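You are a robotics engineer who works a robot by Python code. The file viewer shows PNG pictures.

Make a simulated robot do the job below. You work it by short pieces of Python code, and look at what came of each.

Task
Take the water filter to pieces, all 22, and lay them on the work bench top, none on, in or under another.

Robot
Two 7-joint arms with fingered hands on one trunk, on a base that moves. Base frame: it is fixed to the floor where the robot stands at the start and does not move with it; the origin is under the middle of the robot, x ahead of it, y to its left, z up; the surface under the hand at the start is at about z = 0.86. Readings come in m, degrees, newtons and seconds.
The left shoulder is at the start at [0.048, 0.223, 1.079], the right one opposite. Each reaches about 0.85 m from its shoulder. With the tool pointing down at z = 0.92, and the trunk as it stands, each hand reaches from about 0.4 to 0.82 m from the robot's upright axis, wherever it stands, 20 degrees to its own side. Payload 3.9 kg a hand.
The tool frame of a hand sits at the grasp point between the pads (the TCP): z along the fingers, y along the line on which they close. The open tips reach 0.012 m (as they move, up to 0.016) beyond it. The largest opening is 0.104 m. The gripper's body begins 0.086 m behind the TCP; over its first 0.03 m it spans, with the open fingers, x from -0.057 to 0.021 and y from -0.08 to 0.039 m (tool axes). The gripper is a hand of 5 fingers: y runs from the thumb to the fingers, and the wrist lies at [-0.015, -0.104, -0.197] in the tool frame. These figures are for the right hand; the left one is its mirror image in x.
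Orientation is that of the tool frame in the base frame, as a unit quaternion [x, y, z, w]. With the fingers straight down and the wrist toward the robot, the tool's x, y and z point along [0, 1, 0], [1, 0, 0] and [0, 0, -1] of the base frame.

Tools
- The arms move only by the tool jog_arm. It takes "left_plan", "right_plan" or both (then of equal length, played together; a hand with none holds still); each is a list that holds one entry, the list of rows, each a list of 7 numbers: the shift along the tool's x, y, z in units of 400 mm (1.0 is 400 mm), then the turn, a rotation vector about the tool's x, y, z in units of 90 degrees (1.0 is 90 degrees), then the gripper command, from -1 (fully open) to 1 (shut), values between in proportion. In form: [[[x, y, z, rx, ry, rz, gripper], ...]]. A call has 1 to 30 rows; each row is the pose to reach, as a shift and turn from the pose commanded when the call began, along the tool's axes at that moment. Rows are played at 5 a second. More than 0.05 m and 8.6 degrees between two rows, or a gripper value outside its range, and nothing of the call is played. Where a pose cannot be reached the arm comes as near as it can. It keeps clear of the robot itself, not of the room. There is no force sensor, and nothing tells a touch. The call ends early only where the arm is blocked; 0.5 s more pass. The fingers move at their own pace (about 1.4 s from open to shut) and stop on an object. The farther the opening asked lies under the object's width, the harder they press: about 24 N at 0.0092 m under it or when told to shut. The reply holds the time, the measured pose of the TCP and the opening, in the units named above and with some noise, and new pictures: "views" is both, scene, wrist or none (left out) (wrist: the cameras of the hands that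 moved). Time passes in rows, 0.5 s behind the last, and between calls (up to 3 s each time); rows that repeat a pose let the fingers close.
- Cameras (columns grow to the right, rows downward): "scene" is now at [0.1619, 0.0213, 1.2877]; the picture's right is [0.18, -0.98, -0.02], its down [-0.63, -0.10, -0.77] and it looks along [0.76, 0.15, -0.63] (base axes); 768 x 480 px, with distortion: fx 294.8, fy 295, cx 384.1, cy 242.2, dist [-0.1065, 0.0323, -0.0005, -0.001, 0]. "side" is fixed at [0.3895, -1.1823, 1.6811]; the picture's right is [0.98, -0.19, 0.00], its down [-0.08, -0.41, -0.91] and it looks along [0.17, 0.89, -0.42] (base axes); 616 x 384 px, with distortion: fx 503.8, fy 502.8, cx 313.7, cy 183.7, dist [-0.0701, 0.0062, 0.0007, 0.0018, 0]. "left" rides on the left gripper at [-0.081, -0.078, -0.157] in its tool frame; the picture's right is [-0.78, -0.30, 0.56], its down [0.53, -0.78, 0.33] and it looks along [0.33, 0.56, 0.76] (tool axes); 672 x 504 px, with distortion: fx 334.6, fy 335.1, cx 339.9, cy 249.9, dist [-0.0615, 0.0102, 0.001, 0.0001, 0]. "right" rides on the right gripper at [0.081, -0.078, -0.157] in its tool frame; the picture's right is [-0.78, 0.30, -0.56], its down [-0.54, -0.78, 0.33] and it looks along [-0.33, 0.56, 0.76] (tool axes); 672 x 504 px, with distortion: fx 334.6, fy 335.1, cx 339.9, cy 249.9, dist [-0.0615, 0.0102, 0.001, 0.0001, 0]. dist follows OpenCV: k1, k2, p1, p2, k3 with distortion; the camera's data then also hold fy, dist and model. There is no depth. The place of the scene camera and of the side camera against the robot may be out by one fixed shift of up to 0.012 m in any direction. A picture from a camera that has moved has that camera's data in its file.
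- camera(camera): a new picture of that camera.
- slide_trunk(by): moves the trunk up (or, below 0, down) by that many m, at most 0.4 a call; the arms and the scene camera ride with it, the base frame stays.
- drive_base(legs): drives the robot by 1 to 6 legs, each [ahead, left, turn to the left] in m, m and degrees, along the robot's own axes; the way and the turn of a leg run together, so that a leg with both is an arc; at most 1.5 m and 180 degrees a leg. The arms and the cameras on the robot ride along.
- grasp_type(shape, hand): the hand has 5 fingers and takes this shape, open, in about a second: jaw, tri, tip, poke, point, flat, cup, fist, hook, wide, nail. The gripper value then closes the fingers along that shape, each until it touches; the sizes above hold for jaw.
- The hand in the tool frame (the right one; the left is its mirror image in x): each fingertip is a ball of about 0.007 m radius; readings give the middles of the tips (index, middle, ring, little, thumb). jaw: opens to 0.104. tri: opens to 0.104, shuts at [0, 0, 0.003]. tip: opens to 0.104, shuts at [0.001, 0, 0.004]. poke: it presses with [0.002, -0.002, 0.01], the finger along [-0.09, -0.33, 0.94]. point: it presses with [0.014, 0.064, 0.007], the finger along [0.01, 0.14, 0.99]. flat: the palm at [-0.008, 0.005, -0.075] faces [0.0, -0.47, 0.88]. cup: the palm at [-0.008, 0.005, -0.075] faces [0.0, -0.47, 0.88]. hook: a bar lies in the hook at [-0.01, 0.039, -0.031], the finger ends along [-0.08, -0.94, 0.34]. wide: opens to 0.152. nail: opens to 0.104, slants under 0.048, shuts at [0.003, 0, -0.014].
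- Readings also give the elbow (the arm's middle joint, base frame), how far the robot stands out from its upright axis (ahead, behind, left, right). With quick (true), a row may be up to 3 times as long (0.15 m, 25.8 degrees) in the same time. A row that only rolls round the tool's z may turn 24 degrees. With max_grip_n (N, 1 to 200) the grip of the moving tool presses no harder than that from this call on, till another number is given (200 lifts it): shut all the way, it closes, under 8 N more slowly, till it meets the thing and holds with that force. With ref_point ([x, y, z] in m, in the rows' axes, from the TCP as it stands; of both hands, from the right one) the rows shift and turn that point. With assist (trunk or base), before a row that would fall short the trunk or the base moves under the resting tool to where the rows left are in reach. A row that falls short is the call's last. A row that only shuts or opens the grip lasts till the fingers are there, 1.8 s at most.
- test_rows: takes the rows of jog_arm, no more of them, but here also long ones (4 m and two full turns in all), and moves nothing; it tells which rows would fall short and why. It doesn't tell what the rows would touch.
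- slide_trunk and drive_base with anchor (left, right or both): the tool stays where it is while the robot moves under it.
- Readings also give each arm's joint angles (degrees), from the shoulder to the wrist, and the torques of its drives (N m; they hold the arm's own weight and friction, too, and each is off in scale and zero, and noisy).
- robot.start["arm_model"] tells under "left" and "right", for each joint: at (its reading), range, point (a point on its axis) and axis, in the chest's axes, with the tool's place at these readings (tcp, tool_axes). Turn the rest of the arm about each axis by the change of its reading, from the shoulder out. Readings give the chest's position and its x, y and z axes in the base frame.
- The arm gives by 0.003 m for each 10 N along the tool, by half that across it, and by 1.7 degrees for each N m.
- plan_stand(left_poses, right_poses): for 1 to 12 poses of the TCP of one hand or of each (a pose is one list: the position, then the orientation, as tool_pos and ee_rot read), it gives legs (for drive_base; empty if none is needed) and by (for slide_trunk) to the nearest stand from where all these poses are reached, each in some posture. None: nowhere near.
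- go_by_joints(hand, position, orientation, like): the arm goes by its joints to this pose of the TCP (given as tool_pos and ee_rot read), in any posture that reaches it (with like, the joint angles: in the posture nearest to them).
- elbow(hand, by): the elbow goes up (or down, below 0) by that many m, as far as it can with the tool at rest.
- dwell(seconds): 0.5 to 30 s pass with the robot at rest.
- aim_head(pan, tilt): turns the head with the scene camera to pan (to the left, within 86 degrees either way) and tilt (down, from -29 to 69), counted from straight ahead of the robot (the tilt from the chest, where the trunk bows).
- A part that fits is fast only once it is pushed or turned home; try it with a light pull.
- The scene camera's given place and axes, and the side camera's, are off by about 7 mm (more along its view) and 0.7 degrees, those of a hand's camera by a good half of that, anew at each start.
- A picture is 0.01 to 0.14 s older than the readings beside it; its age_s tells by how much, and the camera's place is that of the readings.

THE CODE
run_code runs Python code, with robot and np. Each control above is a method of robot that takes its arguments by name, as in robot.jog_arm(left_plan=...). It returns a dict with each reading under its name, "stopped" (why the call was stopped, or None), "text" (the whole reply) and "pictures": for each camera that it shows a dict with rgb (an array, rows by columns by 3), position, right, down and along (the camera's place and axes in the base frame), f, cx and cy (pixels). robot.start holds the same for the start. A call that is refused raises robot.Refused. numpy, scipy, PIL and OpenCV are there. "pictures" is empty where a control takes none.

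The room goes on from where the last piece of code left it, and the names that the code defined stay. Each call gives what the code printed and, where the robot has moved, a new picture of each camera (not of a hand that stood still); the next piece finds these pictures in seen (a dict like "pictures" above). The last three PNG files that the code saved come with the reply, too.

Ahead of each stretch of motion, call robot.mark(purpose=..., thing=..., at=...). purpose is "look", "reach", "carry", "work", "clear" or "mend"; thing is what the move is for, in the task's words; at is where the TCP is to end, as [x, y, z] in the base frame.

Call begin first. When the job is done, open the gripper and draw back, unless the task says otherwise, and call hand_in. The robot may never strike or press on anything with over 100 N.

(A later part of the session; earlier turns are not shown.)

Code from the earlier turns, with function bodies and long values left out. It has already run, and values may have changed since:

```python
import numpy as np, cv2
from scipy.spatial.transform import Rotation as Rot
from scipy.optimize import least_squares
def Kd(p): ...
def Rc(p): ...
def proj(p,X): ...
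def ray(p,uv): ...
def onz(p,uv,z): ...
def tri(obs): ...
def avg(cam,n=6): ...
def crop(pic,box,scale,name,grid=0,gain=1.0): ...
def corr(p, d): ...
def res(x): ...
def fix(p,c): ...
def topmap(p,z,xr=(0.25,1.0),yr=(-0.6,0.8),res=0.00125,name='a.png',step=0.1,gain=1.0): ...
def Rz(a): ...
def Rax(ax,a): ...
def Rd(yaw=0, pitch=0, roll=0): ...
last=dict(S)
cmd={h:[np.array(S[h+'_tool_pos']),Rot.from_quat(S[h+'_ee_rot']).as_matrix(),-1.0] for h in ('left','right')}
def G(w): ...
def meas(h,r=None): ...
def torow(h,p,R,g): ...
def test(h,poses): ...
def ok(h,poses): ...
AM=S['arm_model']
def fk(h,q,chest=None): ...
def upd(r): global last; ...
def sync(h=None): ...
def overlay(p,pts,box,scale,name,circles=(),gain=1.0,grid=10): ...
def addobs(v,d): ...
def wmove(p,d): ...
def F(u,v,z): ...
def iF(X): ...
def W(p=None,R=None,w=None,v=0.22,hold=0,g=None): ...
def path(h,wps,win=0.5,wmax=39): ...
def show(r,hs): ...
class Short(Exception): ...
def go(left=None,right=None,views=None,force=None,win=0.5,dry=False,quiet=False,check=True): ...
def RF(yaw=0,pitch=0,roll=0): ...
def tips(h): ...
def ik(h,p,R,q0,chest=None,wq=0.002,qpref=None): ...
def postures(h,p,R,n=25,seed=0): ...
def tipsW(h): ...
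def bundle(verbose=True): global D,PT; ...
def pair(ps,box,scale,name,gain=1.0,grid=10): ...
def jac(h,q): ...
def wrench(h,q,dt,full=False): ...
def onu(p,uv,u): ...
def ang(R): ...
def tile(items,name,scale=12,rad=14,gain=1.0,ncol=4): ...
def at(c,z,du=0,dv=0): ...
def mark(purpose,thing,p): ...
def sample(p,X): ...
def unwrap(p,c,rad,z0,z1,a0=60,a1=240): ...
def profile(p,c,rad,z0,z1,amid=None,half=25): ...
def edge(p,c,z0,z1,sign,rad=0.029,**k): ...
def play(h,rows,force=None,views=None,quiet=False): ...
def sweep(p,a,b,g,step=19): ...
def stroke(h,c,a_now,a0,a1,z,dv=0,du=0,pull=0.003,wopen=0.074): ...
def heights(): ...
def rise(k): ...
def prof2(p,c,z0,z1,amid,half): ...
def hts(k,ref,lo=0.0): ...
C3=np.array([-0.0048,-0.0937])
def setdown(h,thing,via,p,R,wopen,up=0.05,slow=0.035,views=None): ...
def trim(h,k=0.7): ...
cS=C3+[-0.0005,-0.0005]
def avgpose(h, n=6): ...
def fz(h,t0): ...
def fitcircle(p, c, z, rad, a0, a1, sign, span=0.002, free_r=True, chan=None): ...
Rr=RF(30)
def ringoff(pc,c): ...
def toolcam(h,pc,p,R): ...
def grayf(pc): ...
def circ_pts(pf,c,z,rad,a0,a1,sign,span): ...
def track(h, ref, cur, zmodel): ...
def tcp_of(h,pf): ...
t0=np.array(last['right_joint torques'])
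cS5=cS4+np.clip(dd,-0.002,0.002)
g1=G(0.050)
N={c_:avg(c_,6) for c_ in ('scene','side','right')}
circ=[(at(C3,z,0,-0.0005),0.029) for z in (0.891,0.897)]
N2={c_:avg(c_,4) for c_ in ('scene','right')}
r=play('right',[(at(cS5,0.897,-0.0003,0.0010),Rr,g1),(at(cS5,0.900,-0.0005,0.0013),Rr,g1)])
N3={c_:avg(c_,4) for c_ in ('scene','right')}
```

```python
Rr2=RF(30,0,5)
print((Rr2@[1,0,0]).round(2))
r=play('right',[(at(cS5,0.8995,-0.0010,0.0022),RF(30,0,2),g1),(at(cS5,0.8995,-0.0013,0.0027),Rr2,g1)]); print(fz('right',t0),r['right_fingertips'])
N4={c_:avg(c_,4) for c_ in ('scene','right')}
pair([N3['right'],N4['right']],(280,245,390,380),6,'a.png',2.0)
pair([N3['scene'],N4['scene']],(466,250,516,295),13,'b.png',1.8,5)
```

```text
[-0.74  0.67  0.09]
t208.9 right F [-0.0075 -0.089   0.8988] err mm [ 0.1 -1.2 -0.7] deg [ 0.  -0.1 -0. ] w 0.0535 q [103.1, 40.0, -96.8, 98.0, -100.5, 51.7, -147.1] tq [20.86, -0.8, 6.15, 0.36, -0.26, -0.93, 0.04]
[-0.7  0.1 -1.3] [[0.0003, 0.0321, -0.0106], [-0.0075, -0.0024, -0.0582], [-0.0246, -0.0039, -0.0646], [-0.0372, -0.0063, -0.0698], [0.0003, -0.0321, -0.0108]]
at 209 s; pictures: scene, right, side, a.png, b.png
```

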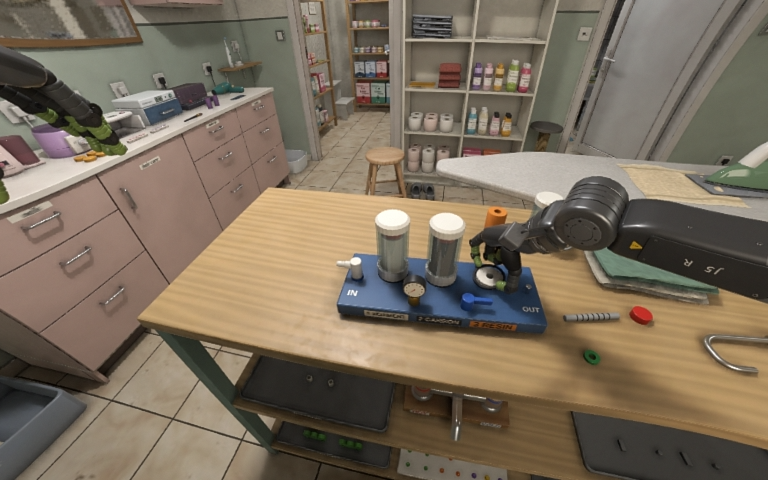

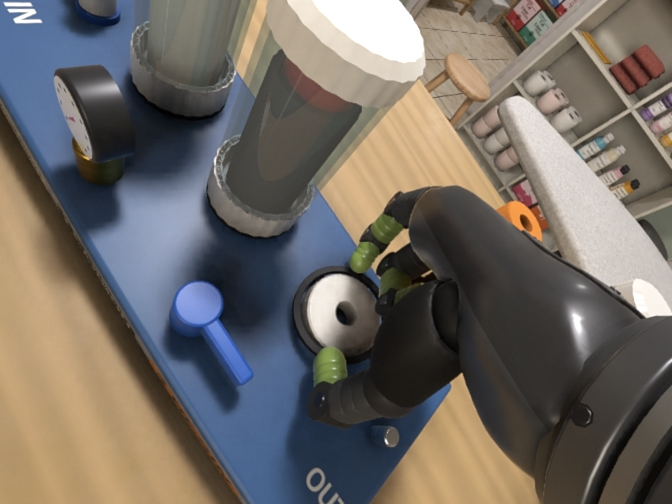

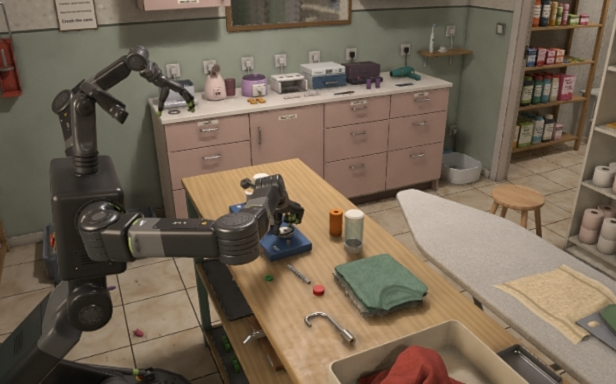

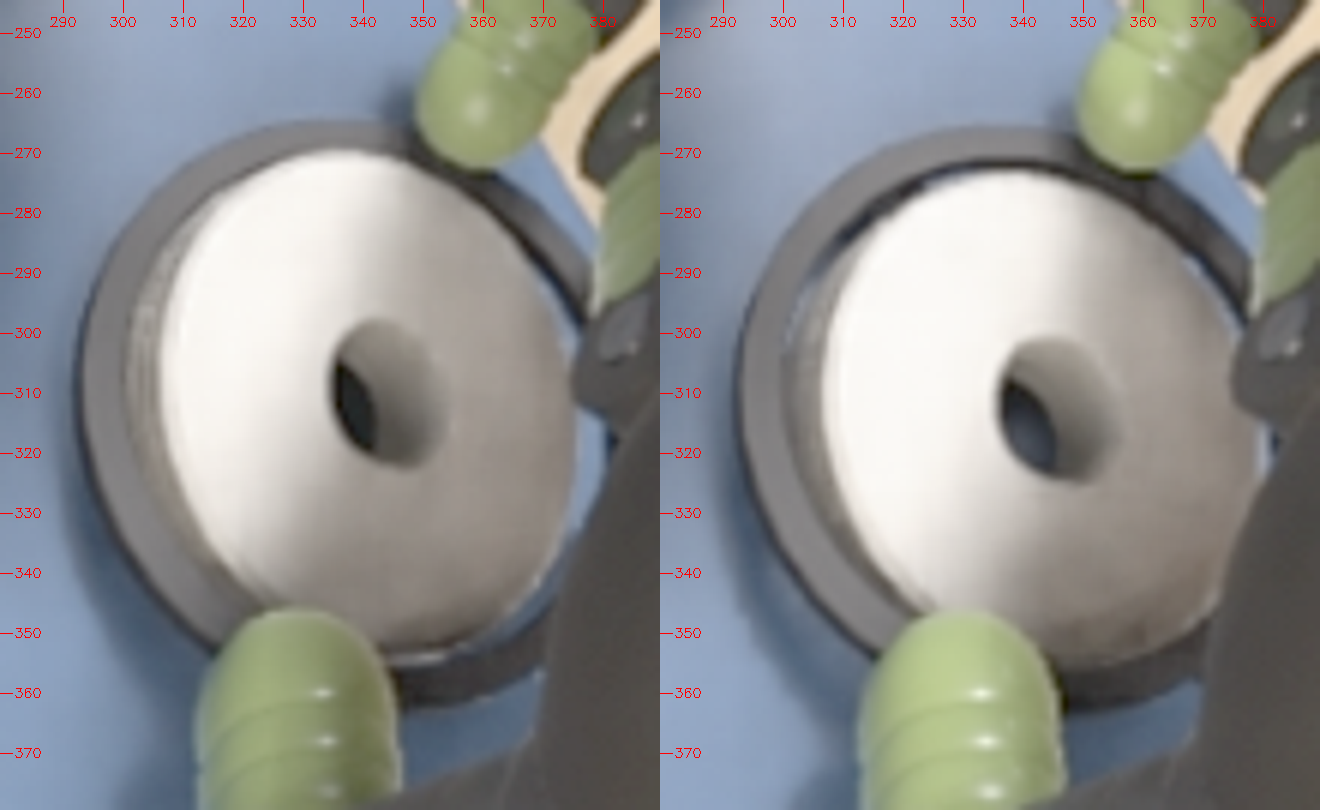

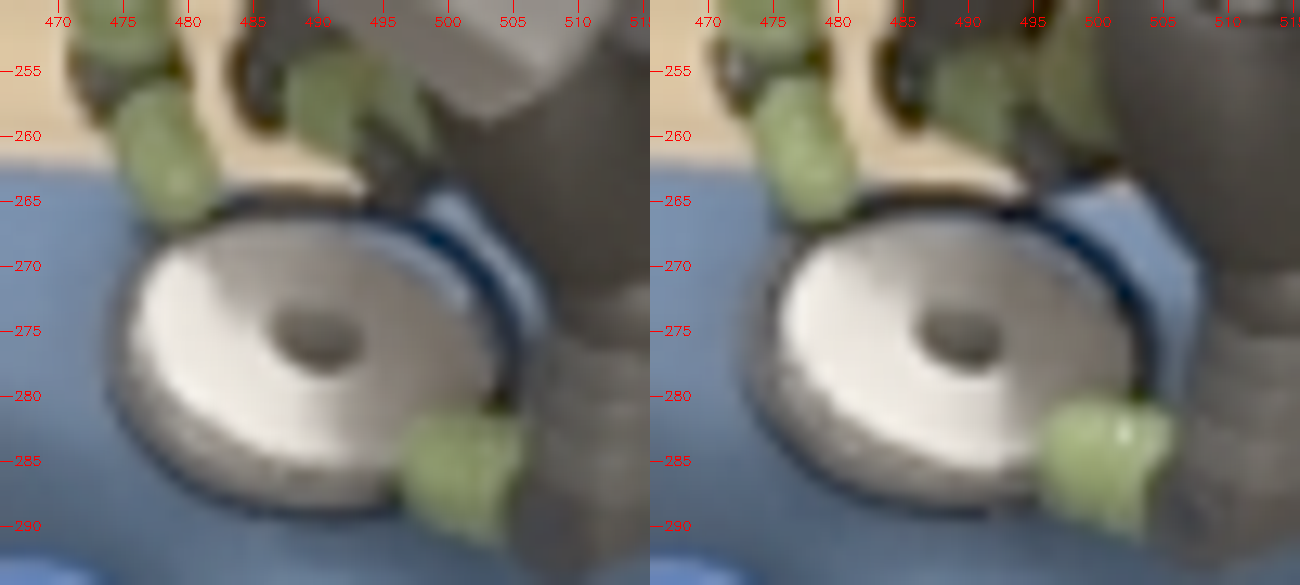

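```python
pa=avg('right',3); sa=avg('scene',3)
mark('carry','black seal',F(0.06,-0.26,0.862))
r=play('right',[(at(cS5,0.9015,-0.0013,0.0027),Rr2,g1),(at(cS5,0.9035,-0.0013,0.0027),Rr2,g1)])
pb=avg('right',3); sb=avg('scene',3)
pair([pa,pb],(260,235,400,390),5,'a.png',gain=1.6)
pair([sa,sb],(460,245,522,300),11,'b.png',gain=1.4)
print(tips('right'))
```

```text
t210.4 right F [-0.007  -0.0894  0.9046] err mm [ 0.5 -1.5  1.1] deg [-0.1  0.1 -0. ] w 0.0535 q [103.4, 39.9, -96.5, 97.7, -99.9, 52.1, -147.5] tq [22.46, -0.87, 6.87, 0.35, -0.19, -0.83, 0.05]
[[ 0.0211 -0.0739  0.9151]
 [-0.0028 -0.1014  0.9619]
 [ 0.0047 -0.1174  0.9668]
 [ 0.0092 -0.1298  0.9709]
 [-0.0345 -0.106   0.9154]]
at 210 s; pictures: scene, right, side, a.png, b.png
```

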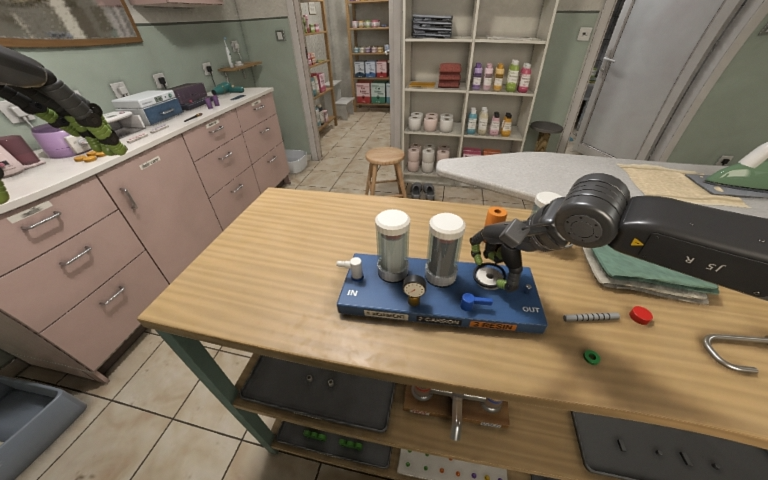

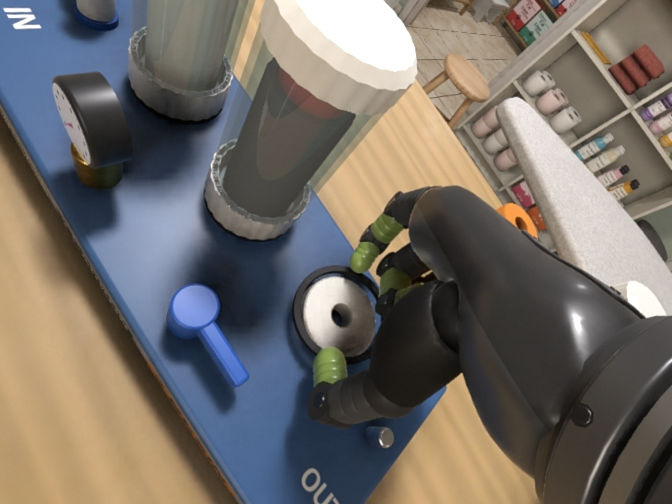

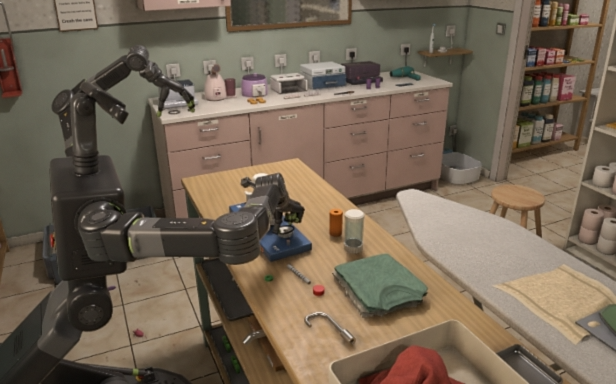

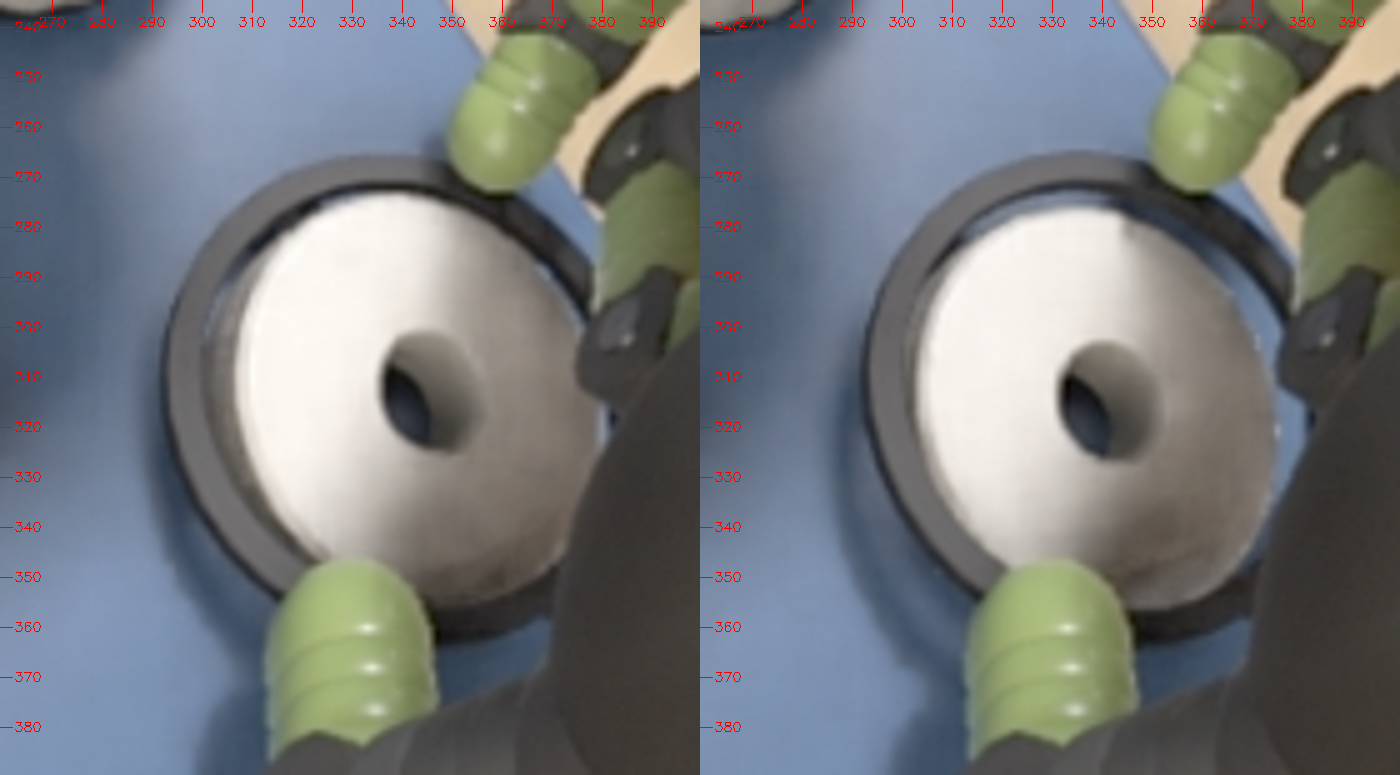

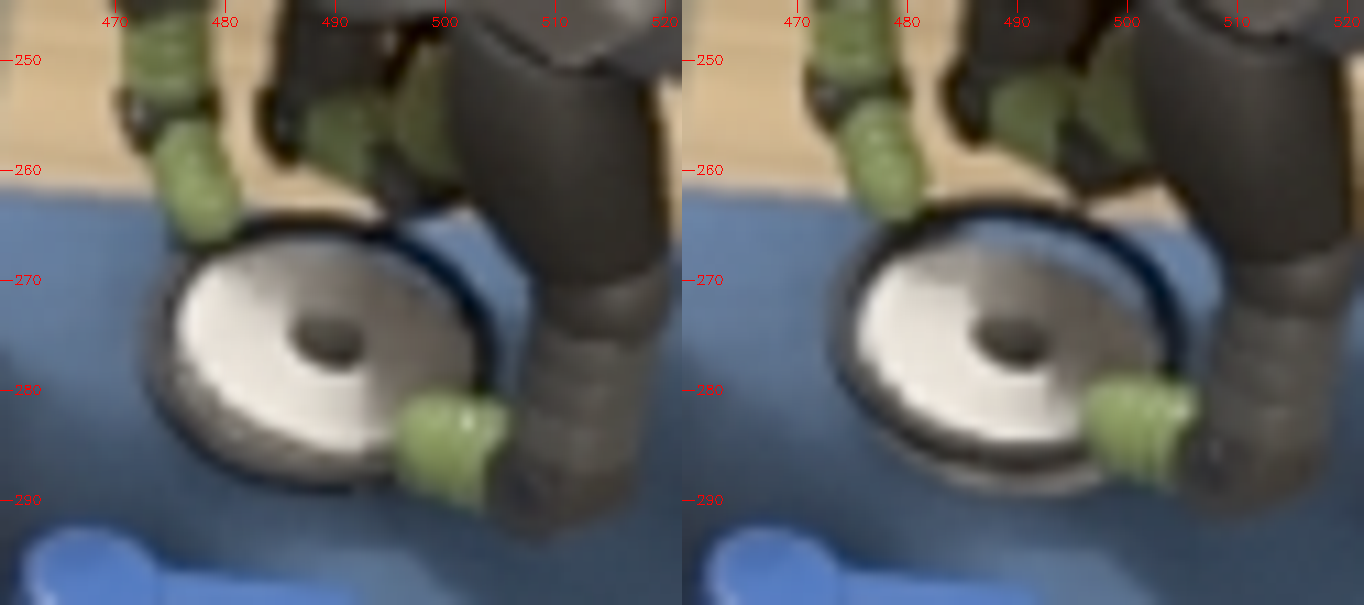

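```python
r=play('right',[(at(cS5,z,-0.0013,0.0027),Rr2,g1) for z in (0.906,0.909,0.913,0.918,0.924)])
pc=avg('right',3); sc=avg('scene',3)
pair([pb,pc],(260,235,400,390),5,'a.png',gain=1.6)
pair([sb,sc],(460,235,522,300),10,'b.png',gain=1.4)
```

```text
t211.7 right F [-0.0067 -0.0904  0.9234] err mm [ 0.8 -2.6 -0.6] deg [-0.1 -0.  -0. ] w 0.0535 q [105.1, 39.9, -95.3, 97.5, -97.7, 54.2, -148.3] tq [21.88, -1.13, 6.84, -0.37, -0.17, -0.91, 0.03]
at 212 s; pictures: scene, right, side, a.png, b.png
```

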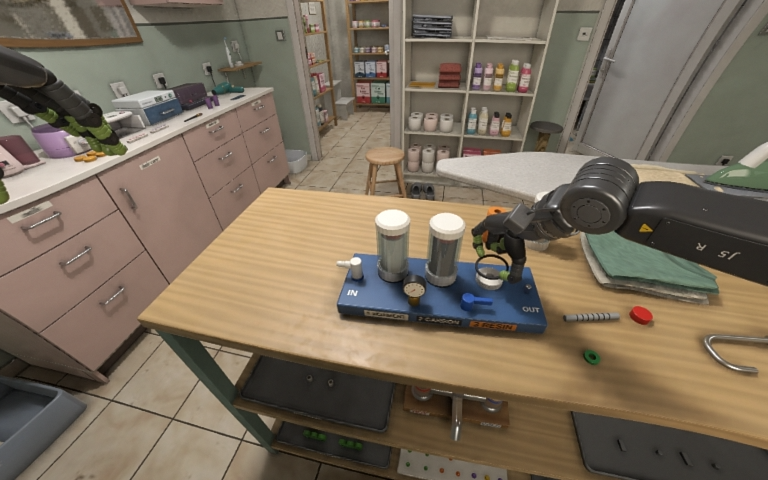

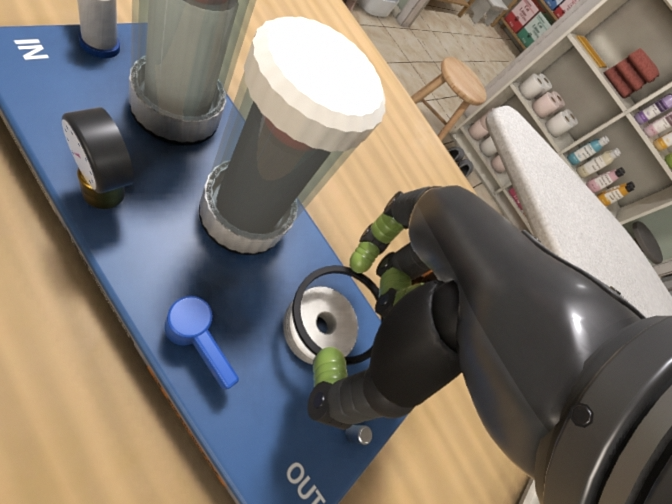

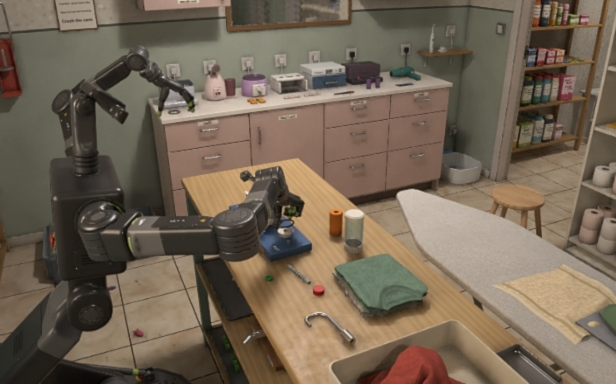

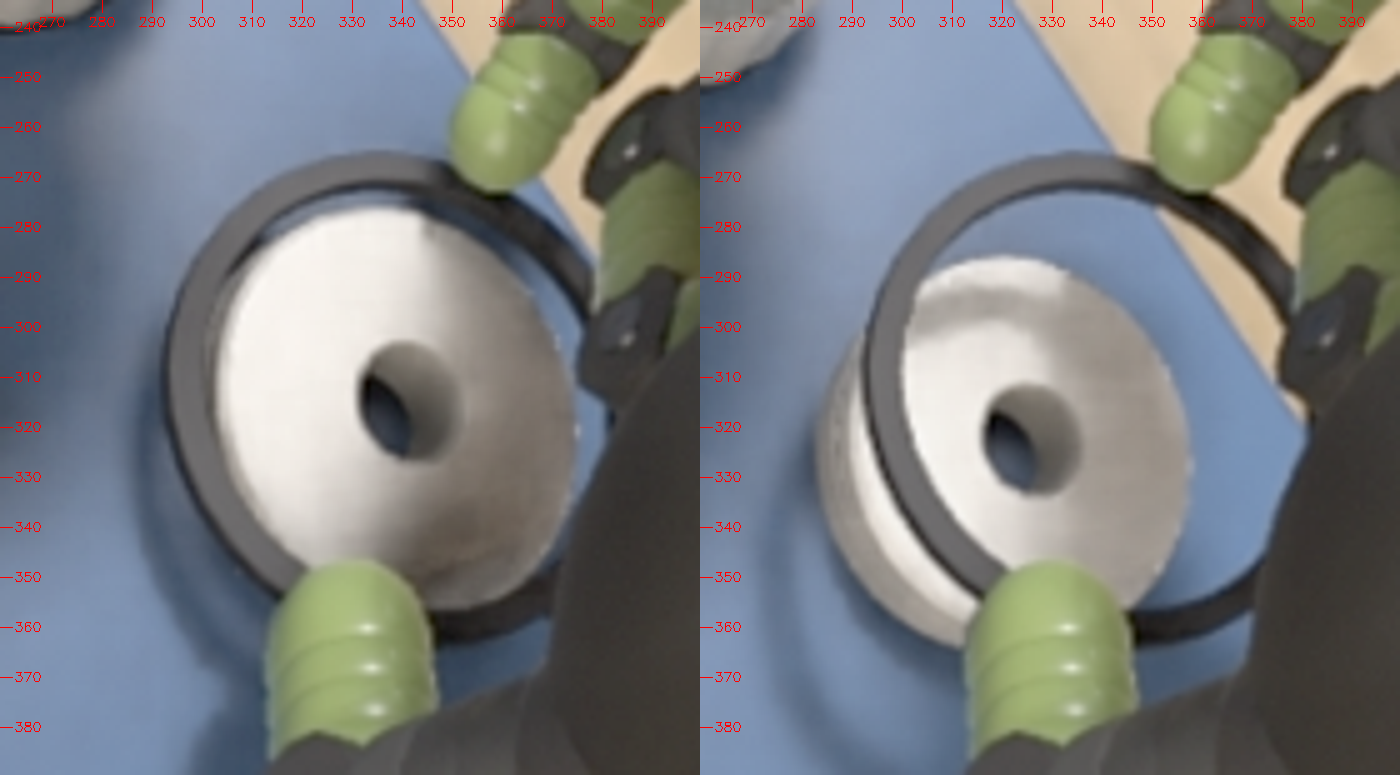

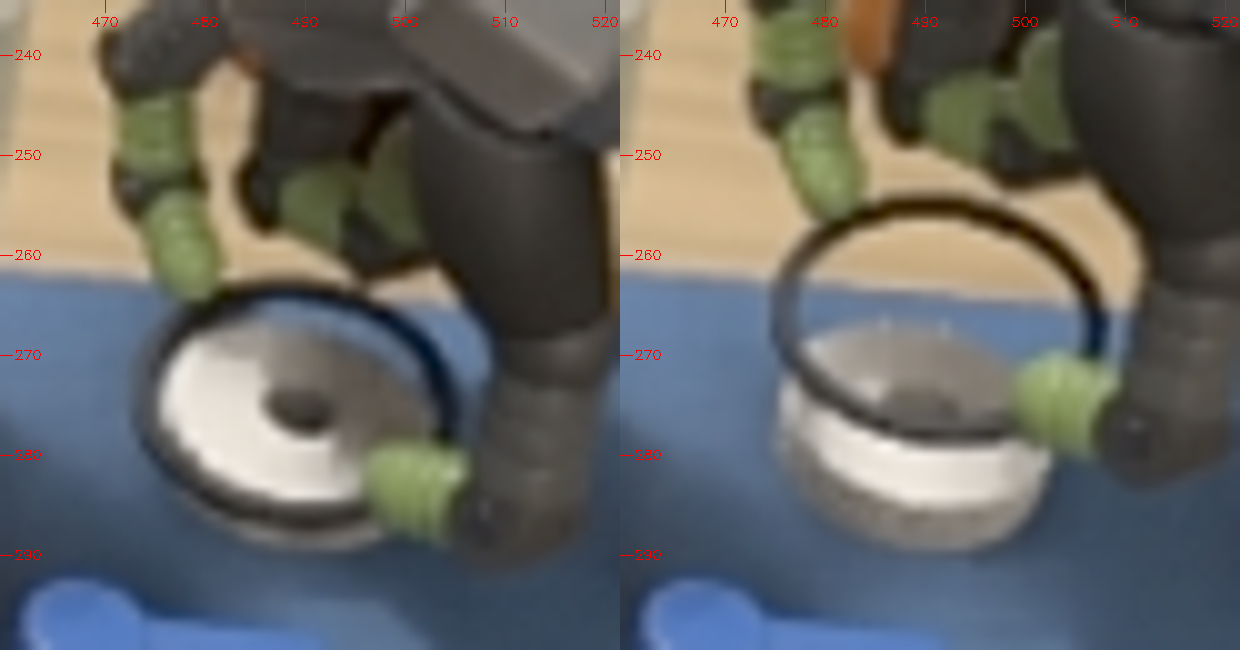

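```python
pS=F(0.04,-0.26,0.8605)
mark('carry','black seal',pS)
r=go(right=[W(F(0.0,-0.13,0.94),Rr2,v=0.15),W(F(0.03,-0.235,0.935),Rr2,v=0.15),W(pS+[0,0,0.025],Rr2,v=0.12),W(pS,v=0.04)])
pd=avg('right',3); sd=avg('scene',3)
pair([pc,pd],(260,235,400,390),5,'a.png',gain=1.3)
```

```text
Traceback (most recent call last):
  File "code89", line 3, in <module>
    r=go(right=[W(F(0.0,-0.13,0.94),Rr2,v=0.15),W(F(0.03,-0.235,0.935),Rr2,v=0.15),W(pS+[0,0,0.025],Rr2,v=0.12),W(pS,v=0.04)])
  File "code12", line 38, in go
    if not good: raise Short(t['text'])
                 ^^^^^^^^^^^^^^^^^^^^^^
Short: right hand would fall short: row 7, 8, 9, 10, 11, 12, 13, 14 (row 7: joint 7 at its end (1 is at the shoulder); short by 0.023 m and 0.0 degrees; another posture of the arm reaches the last pose; with assist the robot looks for a place from which the rows are in reach)
right fingertips at the last pose, as now bent (base frame): [[0.678, 0.038, 0.87], [0.665, 0.004, 0.917], [0.677, -0.009, 0.923], [0.684, -0.019, 0.927], [0.636, -0.01, 0.871]]
at 212 s; pictures: scene, side
```

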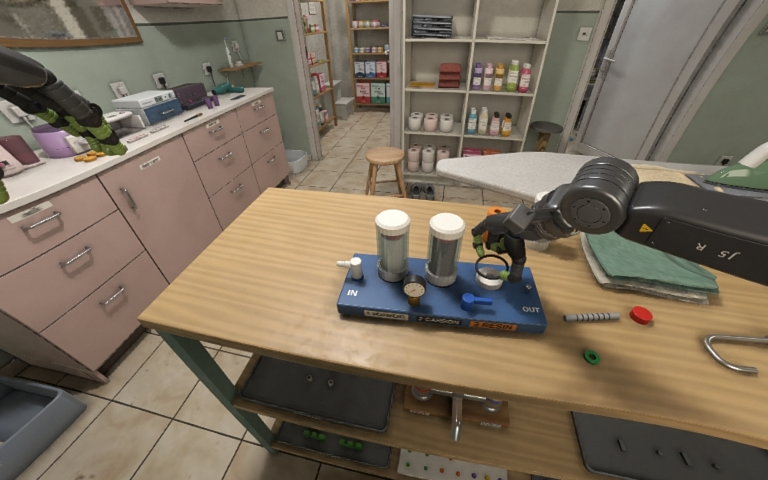

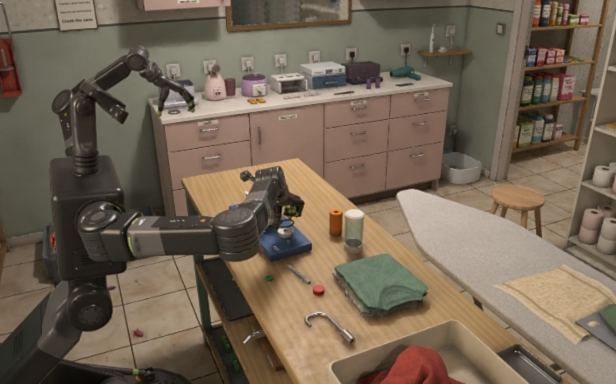

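```python
Rs=RF(5,0,5)
r=go(right=[W(F(0.0,-0.13,0.94),RF(22,0,5),v=0.15),W(F(0.03,-0.235,0.935),Rs,v=0.15),W(pS+[0,0,0.025],Rs,v=0.12),W(pS,v=0.04)])
pd=avg('right',3); sd=avg('scene',3)
pair([pc,pd],(260,235,400,390),5,'a.png',gain=1.3)
```

```text
t214.8 right F [ 0.0396 -0.2619  0.8604] err mm [-0.4 -1.9 -0.1] deg [-0.1 -0.3 -0. ] w 0.0535 q [100.0, 52.4, -100.1, 89.8, -107.0, 48.9, -140.1] tq [20.9, -0.26, 6.74, 0.76, -0.34, -0.81, 0.06]
at 215 s; pictures: scene, right, side, a.png
```

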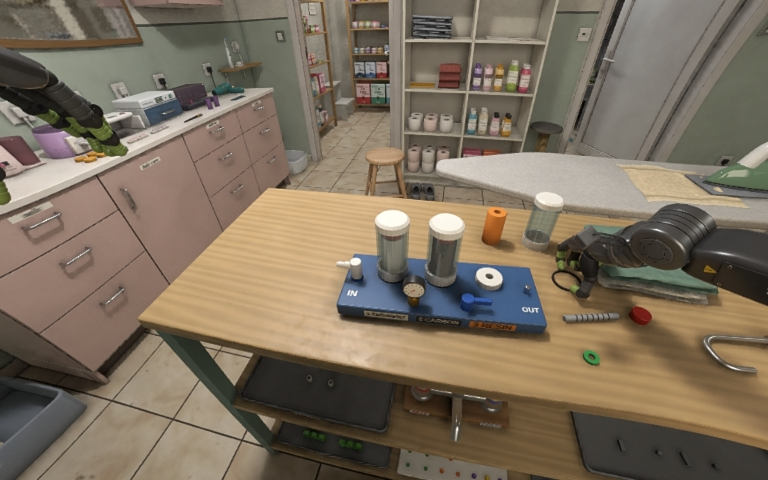

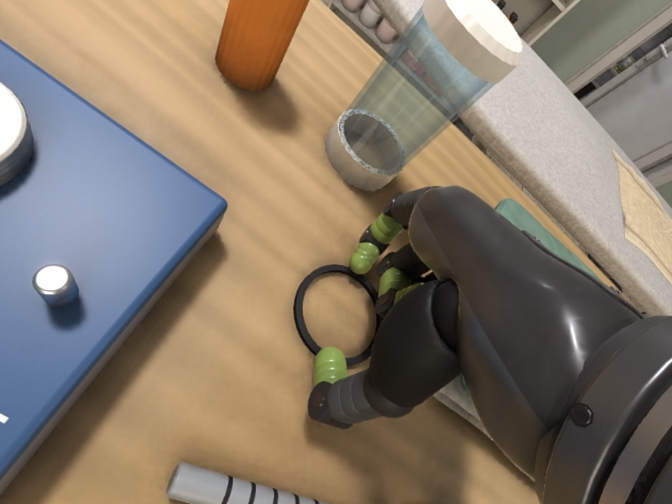

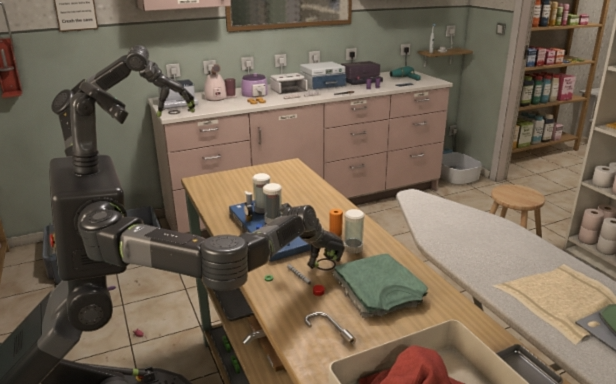

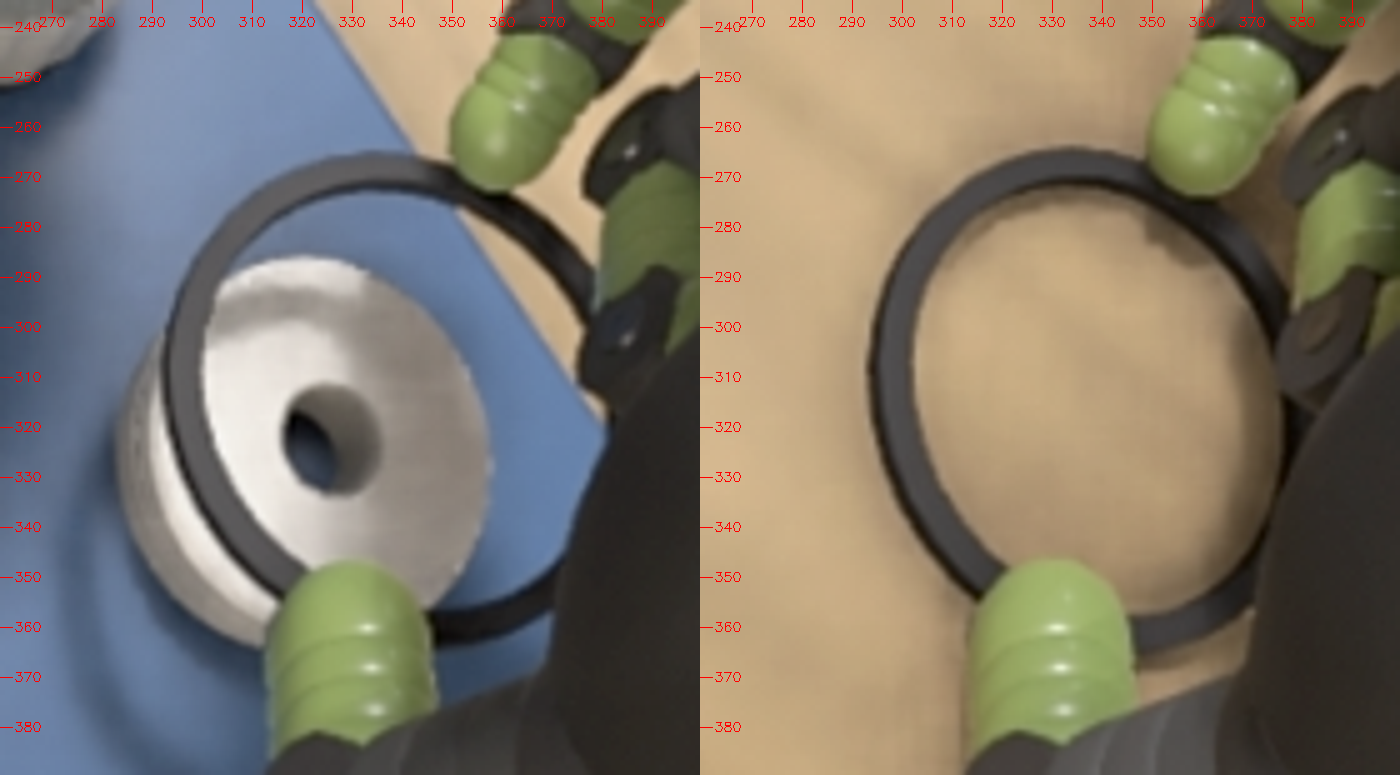

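```python
pk=F(-0.05,-0.27,1.03)
mark('clear','black seal',pk)
r=play('right',[(pS+[0,0,0.0005],Rs,G(0.058)),(pS+[0,0,0.002],Rs,G(0.058)),(pS+[0,0,0.005],Rs,G(0.058))],quiet=True)
r=go(right=[W(pS+[0,0,0.04],Rs,g=G(0.058),v=0.12),W(pk,RF(5),g=G(0.058))])
sync('left'); print(cmd['left'], last['left_joint angles'] if 'left_joint angles' in last else None)
```

```text
t218.7 right F [-0.0508 -0.2733  1.0302] err mm [-0.8 -3.3  0.2] deg [ 0.3  0.1 -0. ] w 0.0581 q [120.9, 62.0, -93.7, 106.7, -97.2, 74.2, -140.0] tq [17.16, -2.83, 6.42, -0.14, -0.46, -0.69, 0.1]
[array([0.2393, 0.588 , 1.1797]), array([[-0.27461695,  0.96155363,  0.00039231],
       [ 0.96154962,  0.27461695, -0.00280221],
       [-0.00280221, -0.00039231, -0.999996  ]]), -1.0] [22.2, 111.7, 25.7, 105.6, 110.0, -86.8, 23.9]
at 219 s; pictures: scene, right, side
```

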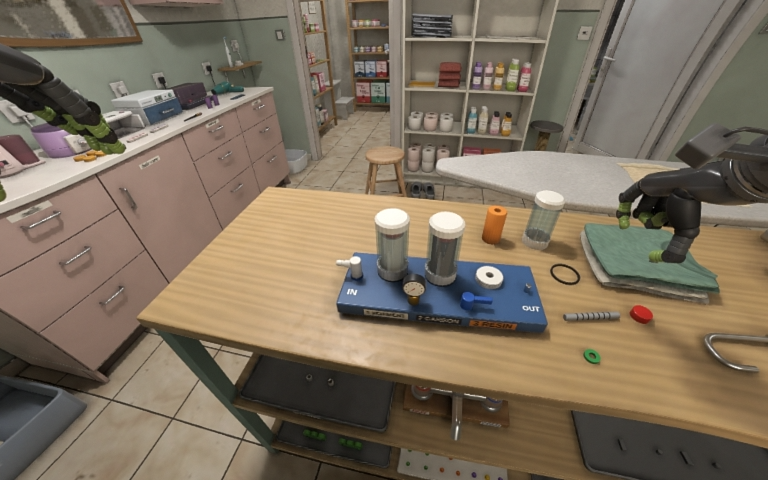

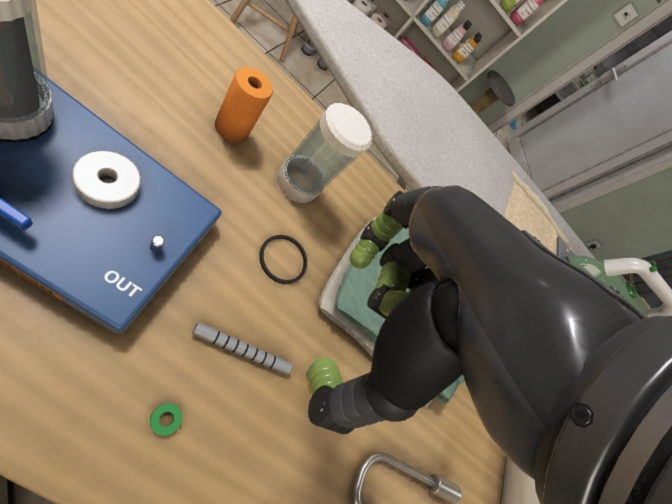

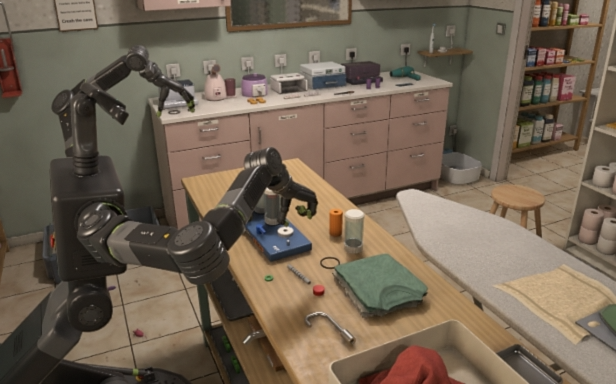

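```python
print(AM['left']['range'])
C1=(-0.003,0.0865); C2=(-0.004,-0.0035)
for nm,c in (('C1',C1),('C2',C2)):
    for y in (-60,0,60):
        print(nm,y); postures('left',at(c,1.011),RF(y),n=14)
```

```text
[[-66.0, 170.0], [-23.0, 147.0], [-147.0, 147.0], [2.0, 144.0], [-164.0, 164.0], [-115.0, 115.0], [-172.0, 172.0]]
C1 -60
15 [  77.   19.  -31.   87.   67. -100.  -10.] [-0.21  0.33  1.  ]
5 [  74.   14.  -24.   87. -120.  106.  167.] [-0.21  0.3   0.98]
1 [-54. 146.  68.  87. -58.  51. 166.] [-0.25  0.4   1.22]
1 [-52. 146.  65.  87. -55.  49. 164.] [-0.26  0.4   1.22]
0 [ 145.   20. -147.   87.  -12.   37.  137.] [-0.29  0.33  1.31]
0 [-51. 147.  62.  87. -53.  48. 163.] [-0.26  0.39  1.23]
C1 0
40 [ 123.   30. -102.   98. -103.   75. -107.] [-0.24  0.38  1.21]
35 [ 130.   28. -112.   98.  -98.   68. -105.] [-0.25  0.37  1.24]
26 [ 107.   30.  -81.   98. -114.   89. -111.] [-0.22  0.38  1.14]
18 [ 98.  28. -69.  98.  58. -97.  64.] [-0.21  0.37  1.1 ]
4 [ 151.   12. -143.   98.  -75.   41. -107.] [-0.31  0.29  1.34]
0 [  78.   15.  -40.   98.   34. -115.   47.] [-0.2  0.3  1. ]
C1 60
8 [ 122.   11. -104.   78.  -95.  107.  -58.] [-0.21  0.27  1.22]
4 [ 144.   -5. -143.   78.  -60.   79.  -65.] [-0.28  0.19  1.32]
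0 [ 115.   12.  -93.   78. -105.  115.  -60.] [-0.2   0.28  1.18]
0 [ 115.   12.  -93.   78. -105.  115.  -60.] [-0.2   0.28  1.18]
0 [ 114.   12.  -93.   78.   75. -115.  120.] [-0.2   0.28  1.18]
C2 -60
23 [ 84.  12. -44.  82.  67. -92.  -3.] [-0.19  0.29  1.03]
18 [ 80.   9. -37.  82.  61. -97.  -5.] [-0.19  0.27  1.01]
6 [  74.   -4.  -19.   82. -137.  109.  166.] [-0.2   0.2   0.97]
0 [ 145.    6. -147.   82.   -3.   34.  139.] [-0.28  0.26  1.32]
C2 0
38 [ 123.   15. -103.   89. -101.   75. -101.] [-0.22  0.29  1.23]
33 [ 117.   16.  -94.   89. -107.   82. -103.] [-0.2   0.3   1.19]
17 [101.  14. -73.  89.  57. -98.  70.] [-0.19  0.29  1.11]
17 [ 100.   14.  -72.   89. -124.   98. -110.] [-0.19  0.29  1.11]
2 [  83.    4.  -48.   89.   32. -113.   54.] [-0.19  0.24  1.02]
1 [ 153.   -6. -146.   89.  123.  -38.   70.] [-0.31  0.19  1.34]
C2 60
8 [ 137.  -15. -136.   62.  -60.   88.  -64.] [-0.27  0.13  1.28]
6 [ 120.   -5. -102.   62.  -95.  109.  -59.] [-0.21  0.18  1.21]
0 [ 114.   -4.  -94.   62. -104.  115.  -60.] [-0.2   0.19  1.18]
0 [ 114.   -4.  -94.   62. -104.  115.  -60.] [-0.2   0.19  1.18]
at 219 s; pictures: none, as the robot has not moved
```

```python
lo,hi=np.array(AM['left']['range']).T
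def ikm(h,p,R,q0):
    lo,hi=np.array(AM[h]['range']).T; q0=np.clip(np.array(q0,float),lo+1,hi-1)
    def res(q):
        a,B,_,_=fk(h,q)
        m=np.minimum(q-lo,hi-q)
        return np.r_[(a-p)*100,Rot.from_matrix(B@R.T).as_rotvec()*20,(q-q0)*0.002,np.maximum(0,25-m)*0.004]
    s=least_squares(res,q0,bounds=(lo,hi),max_nfev=80)
    return s.x,np.linalg.norm(s.fun[:6])
for nm,c in (('C1',C1),('C2',C2)):
    for ys in (range(0,-181,-20),range(0,81,20)):
        q=[127,27,-92,89,83,-85,63]
        for y in ys:
            q,e=ikm('left',at(c,1.011),RF(y),q)
            print(nm,y,q.round(0),round(e,2),round(np.minimum(q-lo,hi-q).min()),iF(fk('left',q)[2][3]).round(2))
```

```text
C1 0 [119.  30. -97.  98.  74. -79.  72.] 0.0 36 [-0.23  0.38  1.19]
C1 -20 [116.  35. -94.  98.  79. -69.  49.] 0.0 46 [-0.24  0.4   1.18]
C1 -40 [112.  37. -89.  94.  89. -64.  22.] 0.0 50 [-0.24  0.41  1.16]
C1 -60 [107.  36. -82.  87. 101. -67.  -7.] 0.0 48 [-0.23  0.41  1.14]
C1 -80 [103.  32. -77.  76. 111. -75. -33.] 0.0 40 [-0.22  0.39  1.12]
C1 -100 [102.  26. -74.  64. 117. -88. -56.] 0.0 27 [-0.2   0.36  1.12]
C1 -120 [ 105.   18.  -79.   49.  125. -100.  -78.] 0.0 15 [-0.19  0.31  1.13]
C1 -140 [ 108.    8.  -90.   32.  131. -113. -103.] 0.0 2 [-0.19  0.26  1.15]
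C1 -160 [ 118.   -0. -134.   27.  164. -115. -132.] 1.09 0 [-0.2   0.21  1.19]
C1 -180 [ 122.   -4. -143.   33.  164. -115. -152.] 2.34 0 [-0.21  0.2   1.21]
C1 0 [119.  30. -97.  98.  74. -79.  72.] 0.0 36 [-0.23  0.38  1.19]
C1 20 [120.  24. -99.  95.  74. -90.  91.] 0.0 25 [-0.22  0.34  1.21]
C1 40 [ 125.   16. -107.   88.   82.  -95.  108.] 0.0 20 [-0.22  0.3   1.23]
C1 60 [ 130.    8. -117.   78.   96.  -98.  121.] 0.0 17 [-0.23  0.26  1.26]
C1 80 [ 131.   -0. -125.   66.  108. -103.  132.] 0.0 12 [-0.23  0.21  1.26]
C2 0 [119.  15. -97.  89.  75. -80.  78.] 0.0 35 [-0.21  0.3   1.2 ]
C2 -20 [116.  21. -94.  91.  78. -71.  56.] 0.0 44 [-0.21  0.33  1.19]
C2 -40 [112.  24. -89.  88.  86. -65.  30.] 0.0 47 [-0.21  0.34  1.17]
C2 -60 [107.  24. -82.  82.  96. -65.   1.] 0.0 47 [-0.2   0.34  1.14]
C2 -80 [103.  20. -76.  71. 106. -73. -26.] 0.0 42 [-0.19  0.32  1.12]
C2 -100 [101.  14. -73.  58. 113. -85. -51.] 0.0 30 [-0.19  0.29  1.12]
C2 -120 [104.   5. -75.  40. 120. -98. -75.] 0.0 17 [-0.18  0.24  1.13]
C2 -140 [ 108.  -11.  -86.    8.  126. -115. -107.] 0.35 0 [-0.2   0.15  1.15]
C2 -160 [ 114.  -12. -129.   16.  164. -115. -126.] 2.19 0 [-0.21  0.15  1.17]
C2 -180 [ 118.  -13. -137.   23.  164. -115. -145.] 3.64 0 [-0.21  0.14  1.19]
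C2 0 [119.  15. -97.  89.  75. -80.  78.] 0.0 35 [-0.21  0.3   1.2 ]
C2 20 [120.   9. -99.  84.  77. -91.  95.] 0.0 24 [-0.21  0.26  1.21]
C2 40 [ 125.    1. -107.   74.   86.  -96.  109.] 0.0 19 [-0.22  0.22  1.23]
C2 60 [ 127.   -7. -115.   62.   98. -101.  120.] 0.0 14 [-0.23  0.17  1.24]
C2 80 [ 125.  -15. -123.   45.  109. -109.  129.] 0.0 6 [-0.23  0.13  1.22]
at 219 s; pictures: none, as the robot has not moved
```

```python
q0=np.array(last['left_joint angles'])
for y,z in ((-120,1.10),(-120,1.08),(-60,1.10)):
    q=[119,30,-97,98,74,-79,72]
    for yy in np.linspace(0,y,5): q,e=ikm('left',at(C1,z),RF(yy),q)
    print(y,z,q.round(0),e)
    for s in np.linspace(0,1,9):
        p,R,pts,_=fk('left',q0+s*(q-q0)); print('   ',iF(p).round(3),R[:,2].round(2),'elbow',iF(pts[3]).round(2),'wrist',iF(pts[5]).round(2))
```

```text
-120 1.1 [ 114.   11.  -78.   35.  126. -110.  -79.] 0.0039143246514346175
    [-0.183  0.41   1.182] [-0.  0. -1.] elbow [-0.52  0.54  1.22] wrist [-0.29  0.43  1.38]
    [-0.177  0.46   1.145] [ 0.03 -0.2  -0.98] elbow [-0.51  0.56  1.15] wrist [-0.27  0.53  1.34]
    [-0.153  0.472  1.094] [ 0.03 -0.37 -0.93] elbow [-0.47  0.57  1.08] wrist [-0.23  0.59  1.27]
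    [-0.114  0.443  1.05 ] [-0.01 -0.47 -0.88] elbow [-0.42  0.55  1.04] wrist [-0.16  0.6   1.2 ]
    [-0.07   0.383  1.023] [-0.07 -0.51 -0.86] elbow [-0.35  0.52  1.02] wrist [-0.08  0.56  1.16]
    [-0.034  0.304  1.019] [-0.13 -0.47 -0.87] elbow [-0.28  0.47  1.03] wrist [-0.01  0.48  1.15]
    [-0.011  0.222  1.034] [-0.15 -0.36 -0.92] elbow [-0.23  0.41  1.07] wrist [0.05 0.38 1.18]
    [-0.002  0.147  1.061] [-0.11 -0.2  -0.97] elbow [-0.2   0.35  1.12] wrist [0.07 0.27 1.23]
    [-0.003  0.086  1.1  ] [ 0.  0. -1.] elbow [-0.2   0.28  1.18] wrist [0.06 0.17 1.3 ]
-120 1.08 [ 111.   14.  -77.   39.  126. -107.  -78.] 0.0031909480262626065
    [-0.183  0.41   1.182] [-0.  0. -1.] elbow [-0.52  0.54  1.22] wrist [-0.29  0.43  1.38]
    [-0.177  0.458  1.144] [ 0.03 -0.19 -0.98] elbow [-0.51  0.56  1.15] wrist [-0.27  0.52  1.34]
    [-0.153  0.469  1.093] [ 0.03 -0.35 -0.94] elbow [-0.47  0.57  1.09] wrist [-0.23  0.58  1.27]
    [-0.116  0.441  1.048] [-0.01 -0.46 -0.89] elbow [-0.42  0.55  1.04] wrist [-0.17  0.59  1.2 ]
    [-0.073  0.382  1.02 ] [-0.07 -0.49 -0.87] elbow [-0.35  0.52  1.02] wrist [-0.09  0.55  1.16]
    [-0.038  0.304  1.013] [-0.12 -0.45 -0.88] elbow [-0.29  0.48  1.03] wrist [-0.01  0.48  1.15]
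    [-0.015  0.222  1.024] [-0.14 -0.35 -0.93] elbow [-0.24  0.42  1.06] wrist [0.04 0.38 1.17]
    [-0.005  0.147  1.046] [-0.11 -0.19 -0.98] elbow [-0.2   0.36  1.11] wrist [0.07 0.27 1.22]
    [-0.003  0.086  1.08 ] [ 0.  0. -1.] elbow [-0.2   0.29  1.17] wrist [0.06 0.17 1.28]
-60 1.1 [113.  32. -77.  78. 105. -77.  -8.] 0.0004938787951693388
    [-0.183  0.41   1.182] [-0.  0. -1.] elbow [-0.52  0.54  1.22] wrist [-0.29  0.43  1.38]
    [-0.171  0.441  1.152] [ 0.07 -0.16 -0.98] elbow [-0.51  0.56  1.16] wrist [-0.28  0.5   1.34]
    [-0.146  0.444  1.117] [ 0.12 -0.3  -0.94] elbow [-0.49  0.57  1.11] wrist [-0.25  0.53  1.29]
    [-0.11   0.417  1.088] [ 0.12 -0.41 -0.9 ] elbow [-0.45  0.56  1.07] wrist [-0.21  0.54  1.25]
    [-0.071  0.365  1.071] [ 0.08 -0.47 -0.88] elbow [-0.39  0.54  1.05] wrist [-0.15  0.51  1.22]
    [-0.039  0.295  1.068] [ 0.03 -0.46 -0.89] elbow [-0.34  0.52  1.05] wrist [-0.1   0.45  1.22]
    [-0.017  0.218  1.075] [-0.02 -0.38 -0.93] elbow [-0.29  0.48  1.08] wrist [-0.06  0.37  1.24]
    [-0.007  0.146  1.086] [-0.03 -0.22 -0.97] elbow [-0.25  0.44  1.12] wrist [-0.04  0.28  1.27]
    [-0.003  0.086  1.1  ] [ 0.  0. -1.] elbow [-0.23  0.39  1.17] wrist [-0.04  0.18  1.3 ]
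at 219 s; pictures: none, as the robot has not moved
```

```python
mark('reach','filter housing',at(C1,1.0105))
upd(robot.grasp_type(shape='tri',hand='left'))
r=upd(robot.go_by_joints(hand='left',position=list(at(C1,1.10)),orientation=list(Rot.from_matrix(RF(-60)).as_quat()),like=[113,32,-77,78,105,-77,-8]))
print(r['text'])
cmd['left']=[at(C1,1.10),RF(-60),-1.0]
pl0=avg('left',4); s0=avg('scene',4)
```

```text
time_s: 224.1
left_tool_pos: [0.5092, 0.3328, 1.0995]
left_ee_rot: [0.914, 0.406, 0.0, 0.001]
left_width: 0.1019
left_shape: tri
left_fingertips: [[-0.0091, 0.0582, 0.0034], [0.0083, 0.0592, 0.004], [0.0248, -0.0072, -0.055], [0.0369, -0.008, -0.0617], [0.0, -0.0605, 0.0022]]
left_joint angles: [110.4, 31.4, -72.1, 78.2, 101.9, -79.6, -7.0]
left_joint torques: [17.03, -0.7, 7.28, 0.04, 0.13, 0.63, -0.01]
left_elbow: [0.207, 0.549, 1.1615]
right_tool_pos: [0.5755, -0.0252, 1.0298]
right_ee_rot: [0.554, 0.832, 0.001, -0.003]
right_width: 0.0581
right_shape: nail
right_fingertips: [[-0.0002, 0.0363, -0.0071], [-0.008, -0.0043, -0.0476], [-0.0254, -0.0071, -0.0563], [-0.0357, -0.008, -0.0619], [0.0007, -0.0368, -0.0063]]
right_joint angles: [121.4, 62.2, -94.9, 107.1, -97.3, 73.5, -139.7]
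right_joint torques: [15.97, -2.77, 6.21, -0.49, -0.49, -0.8, 0.07]
right_elbow: [0.3256, -0.3277, 1.1617]
trunk travel left (down, up): [-0.208, 0.184]
robot x, y, heading: [-0.0029, 0.0997, 16.0]
stands out: [0.622, 0.411, 0.453, 0.573]
chest position: [0.0024, 0.1007, 1.0927]
chest axes: [[0.9547, 0.2713, -0.1223], [-0.2732, 0.9619, 0.0008], [0.1178, 0.0327, 0.9925]]
head pan, tilt: [10.3, 31.9]
at 224 s; pictures: scene, left, side
```

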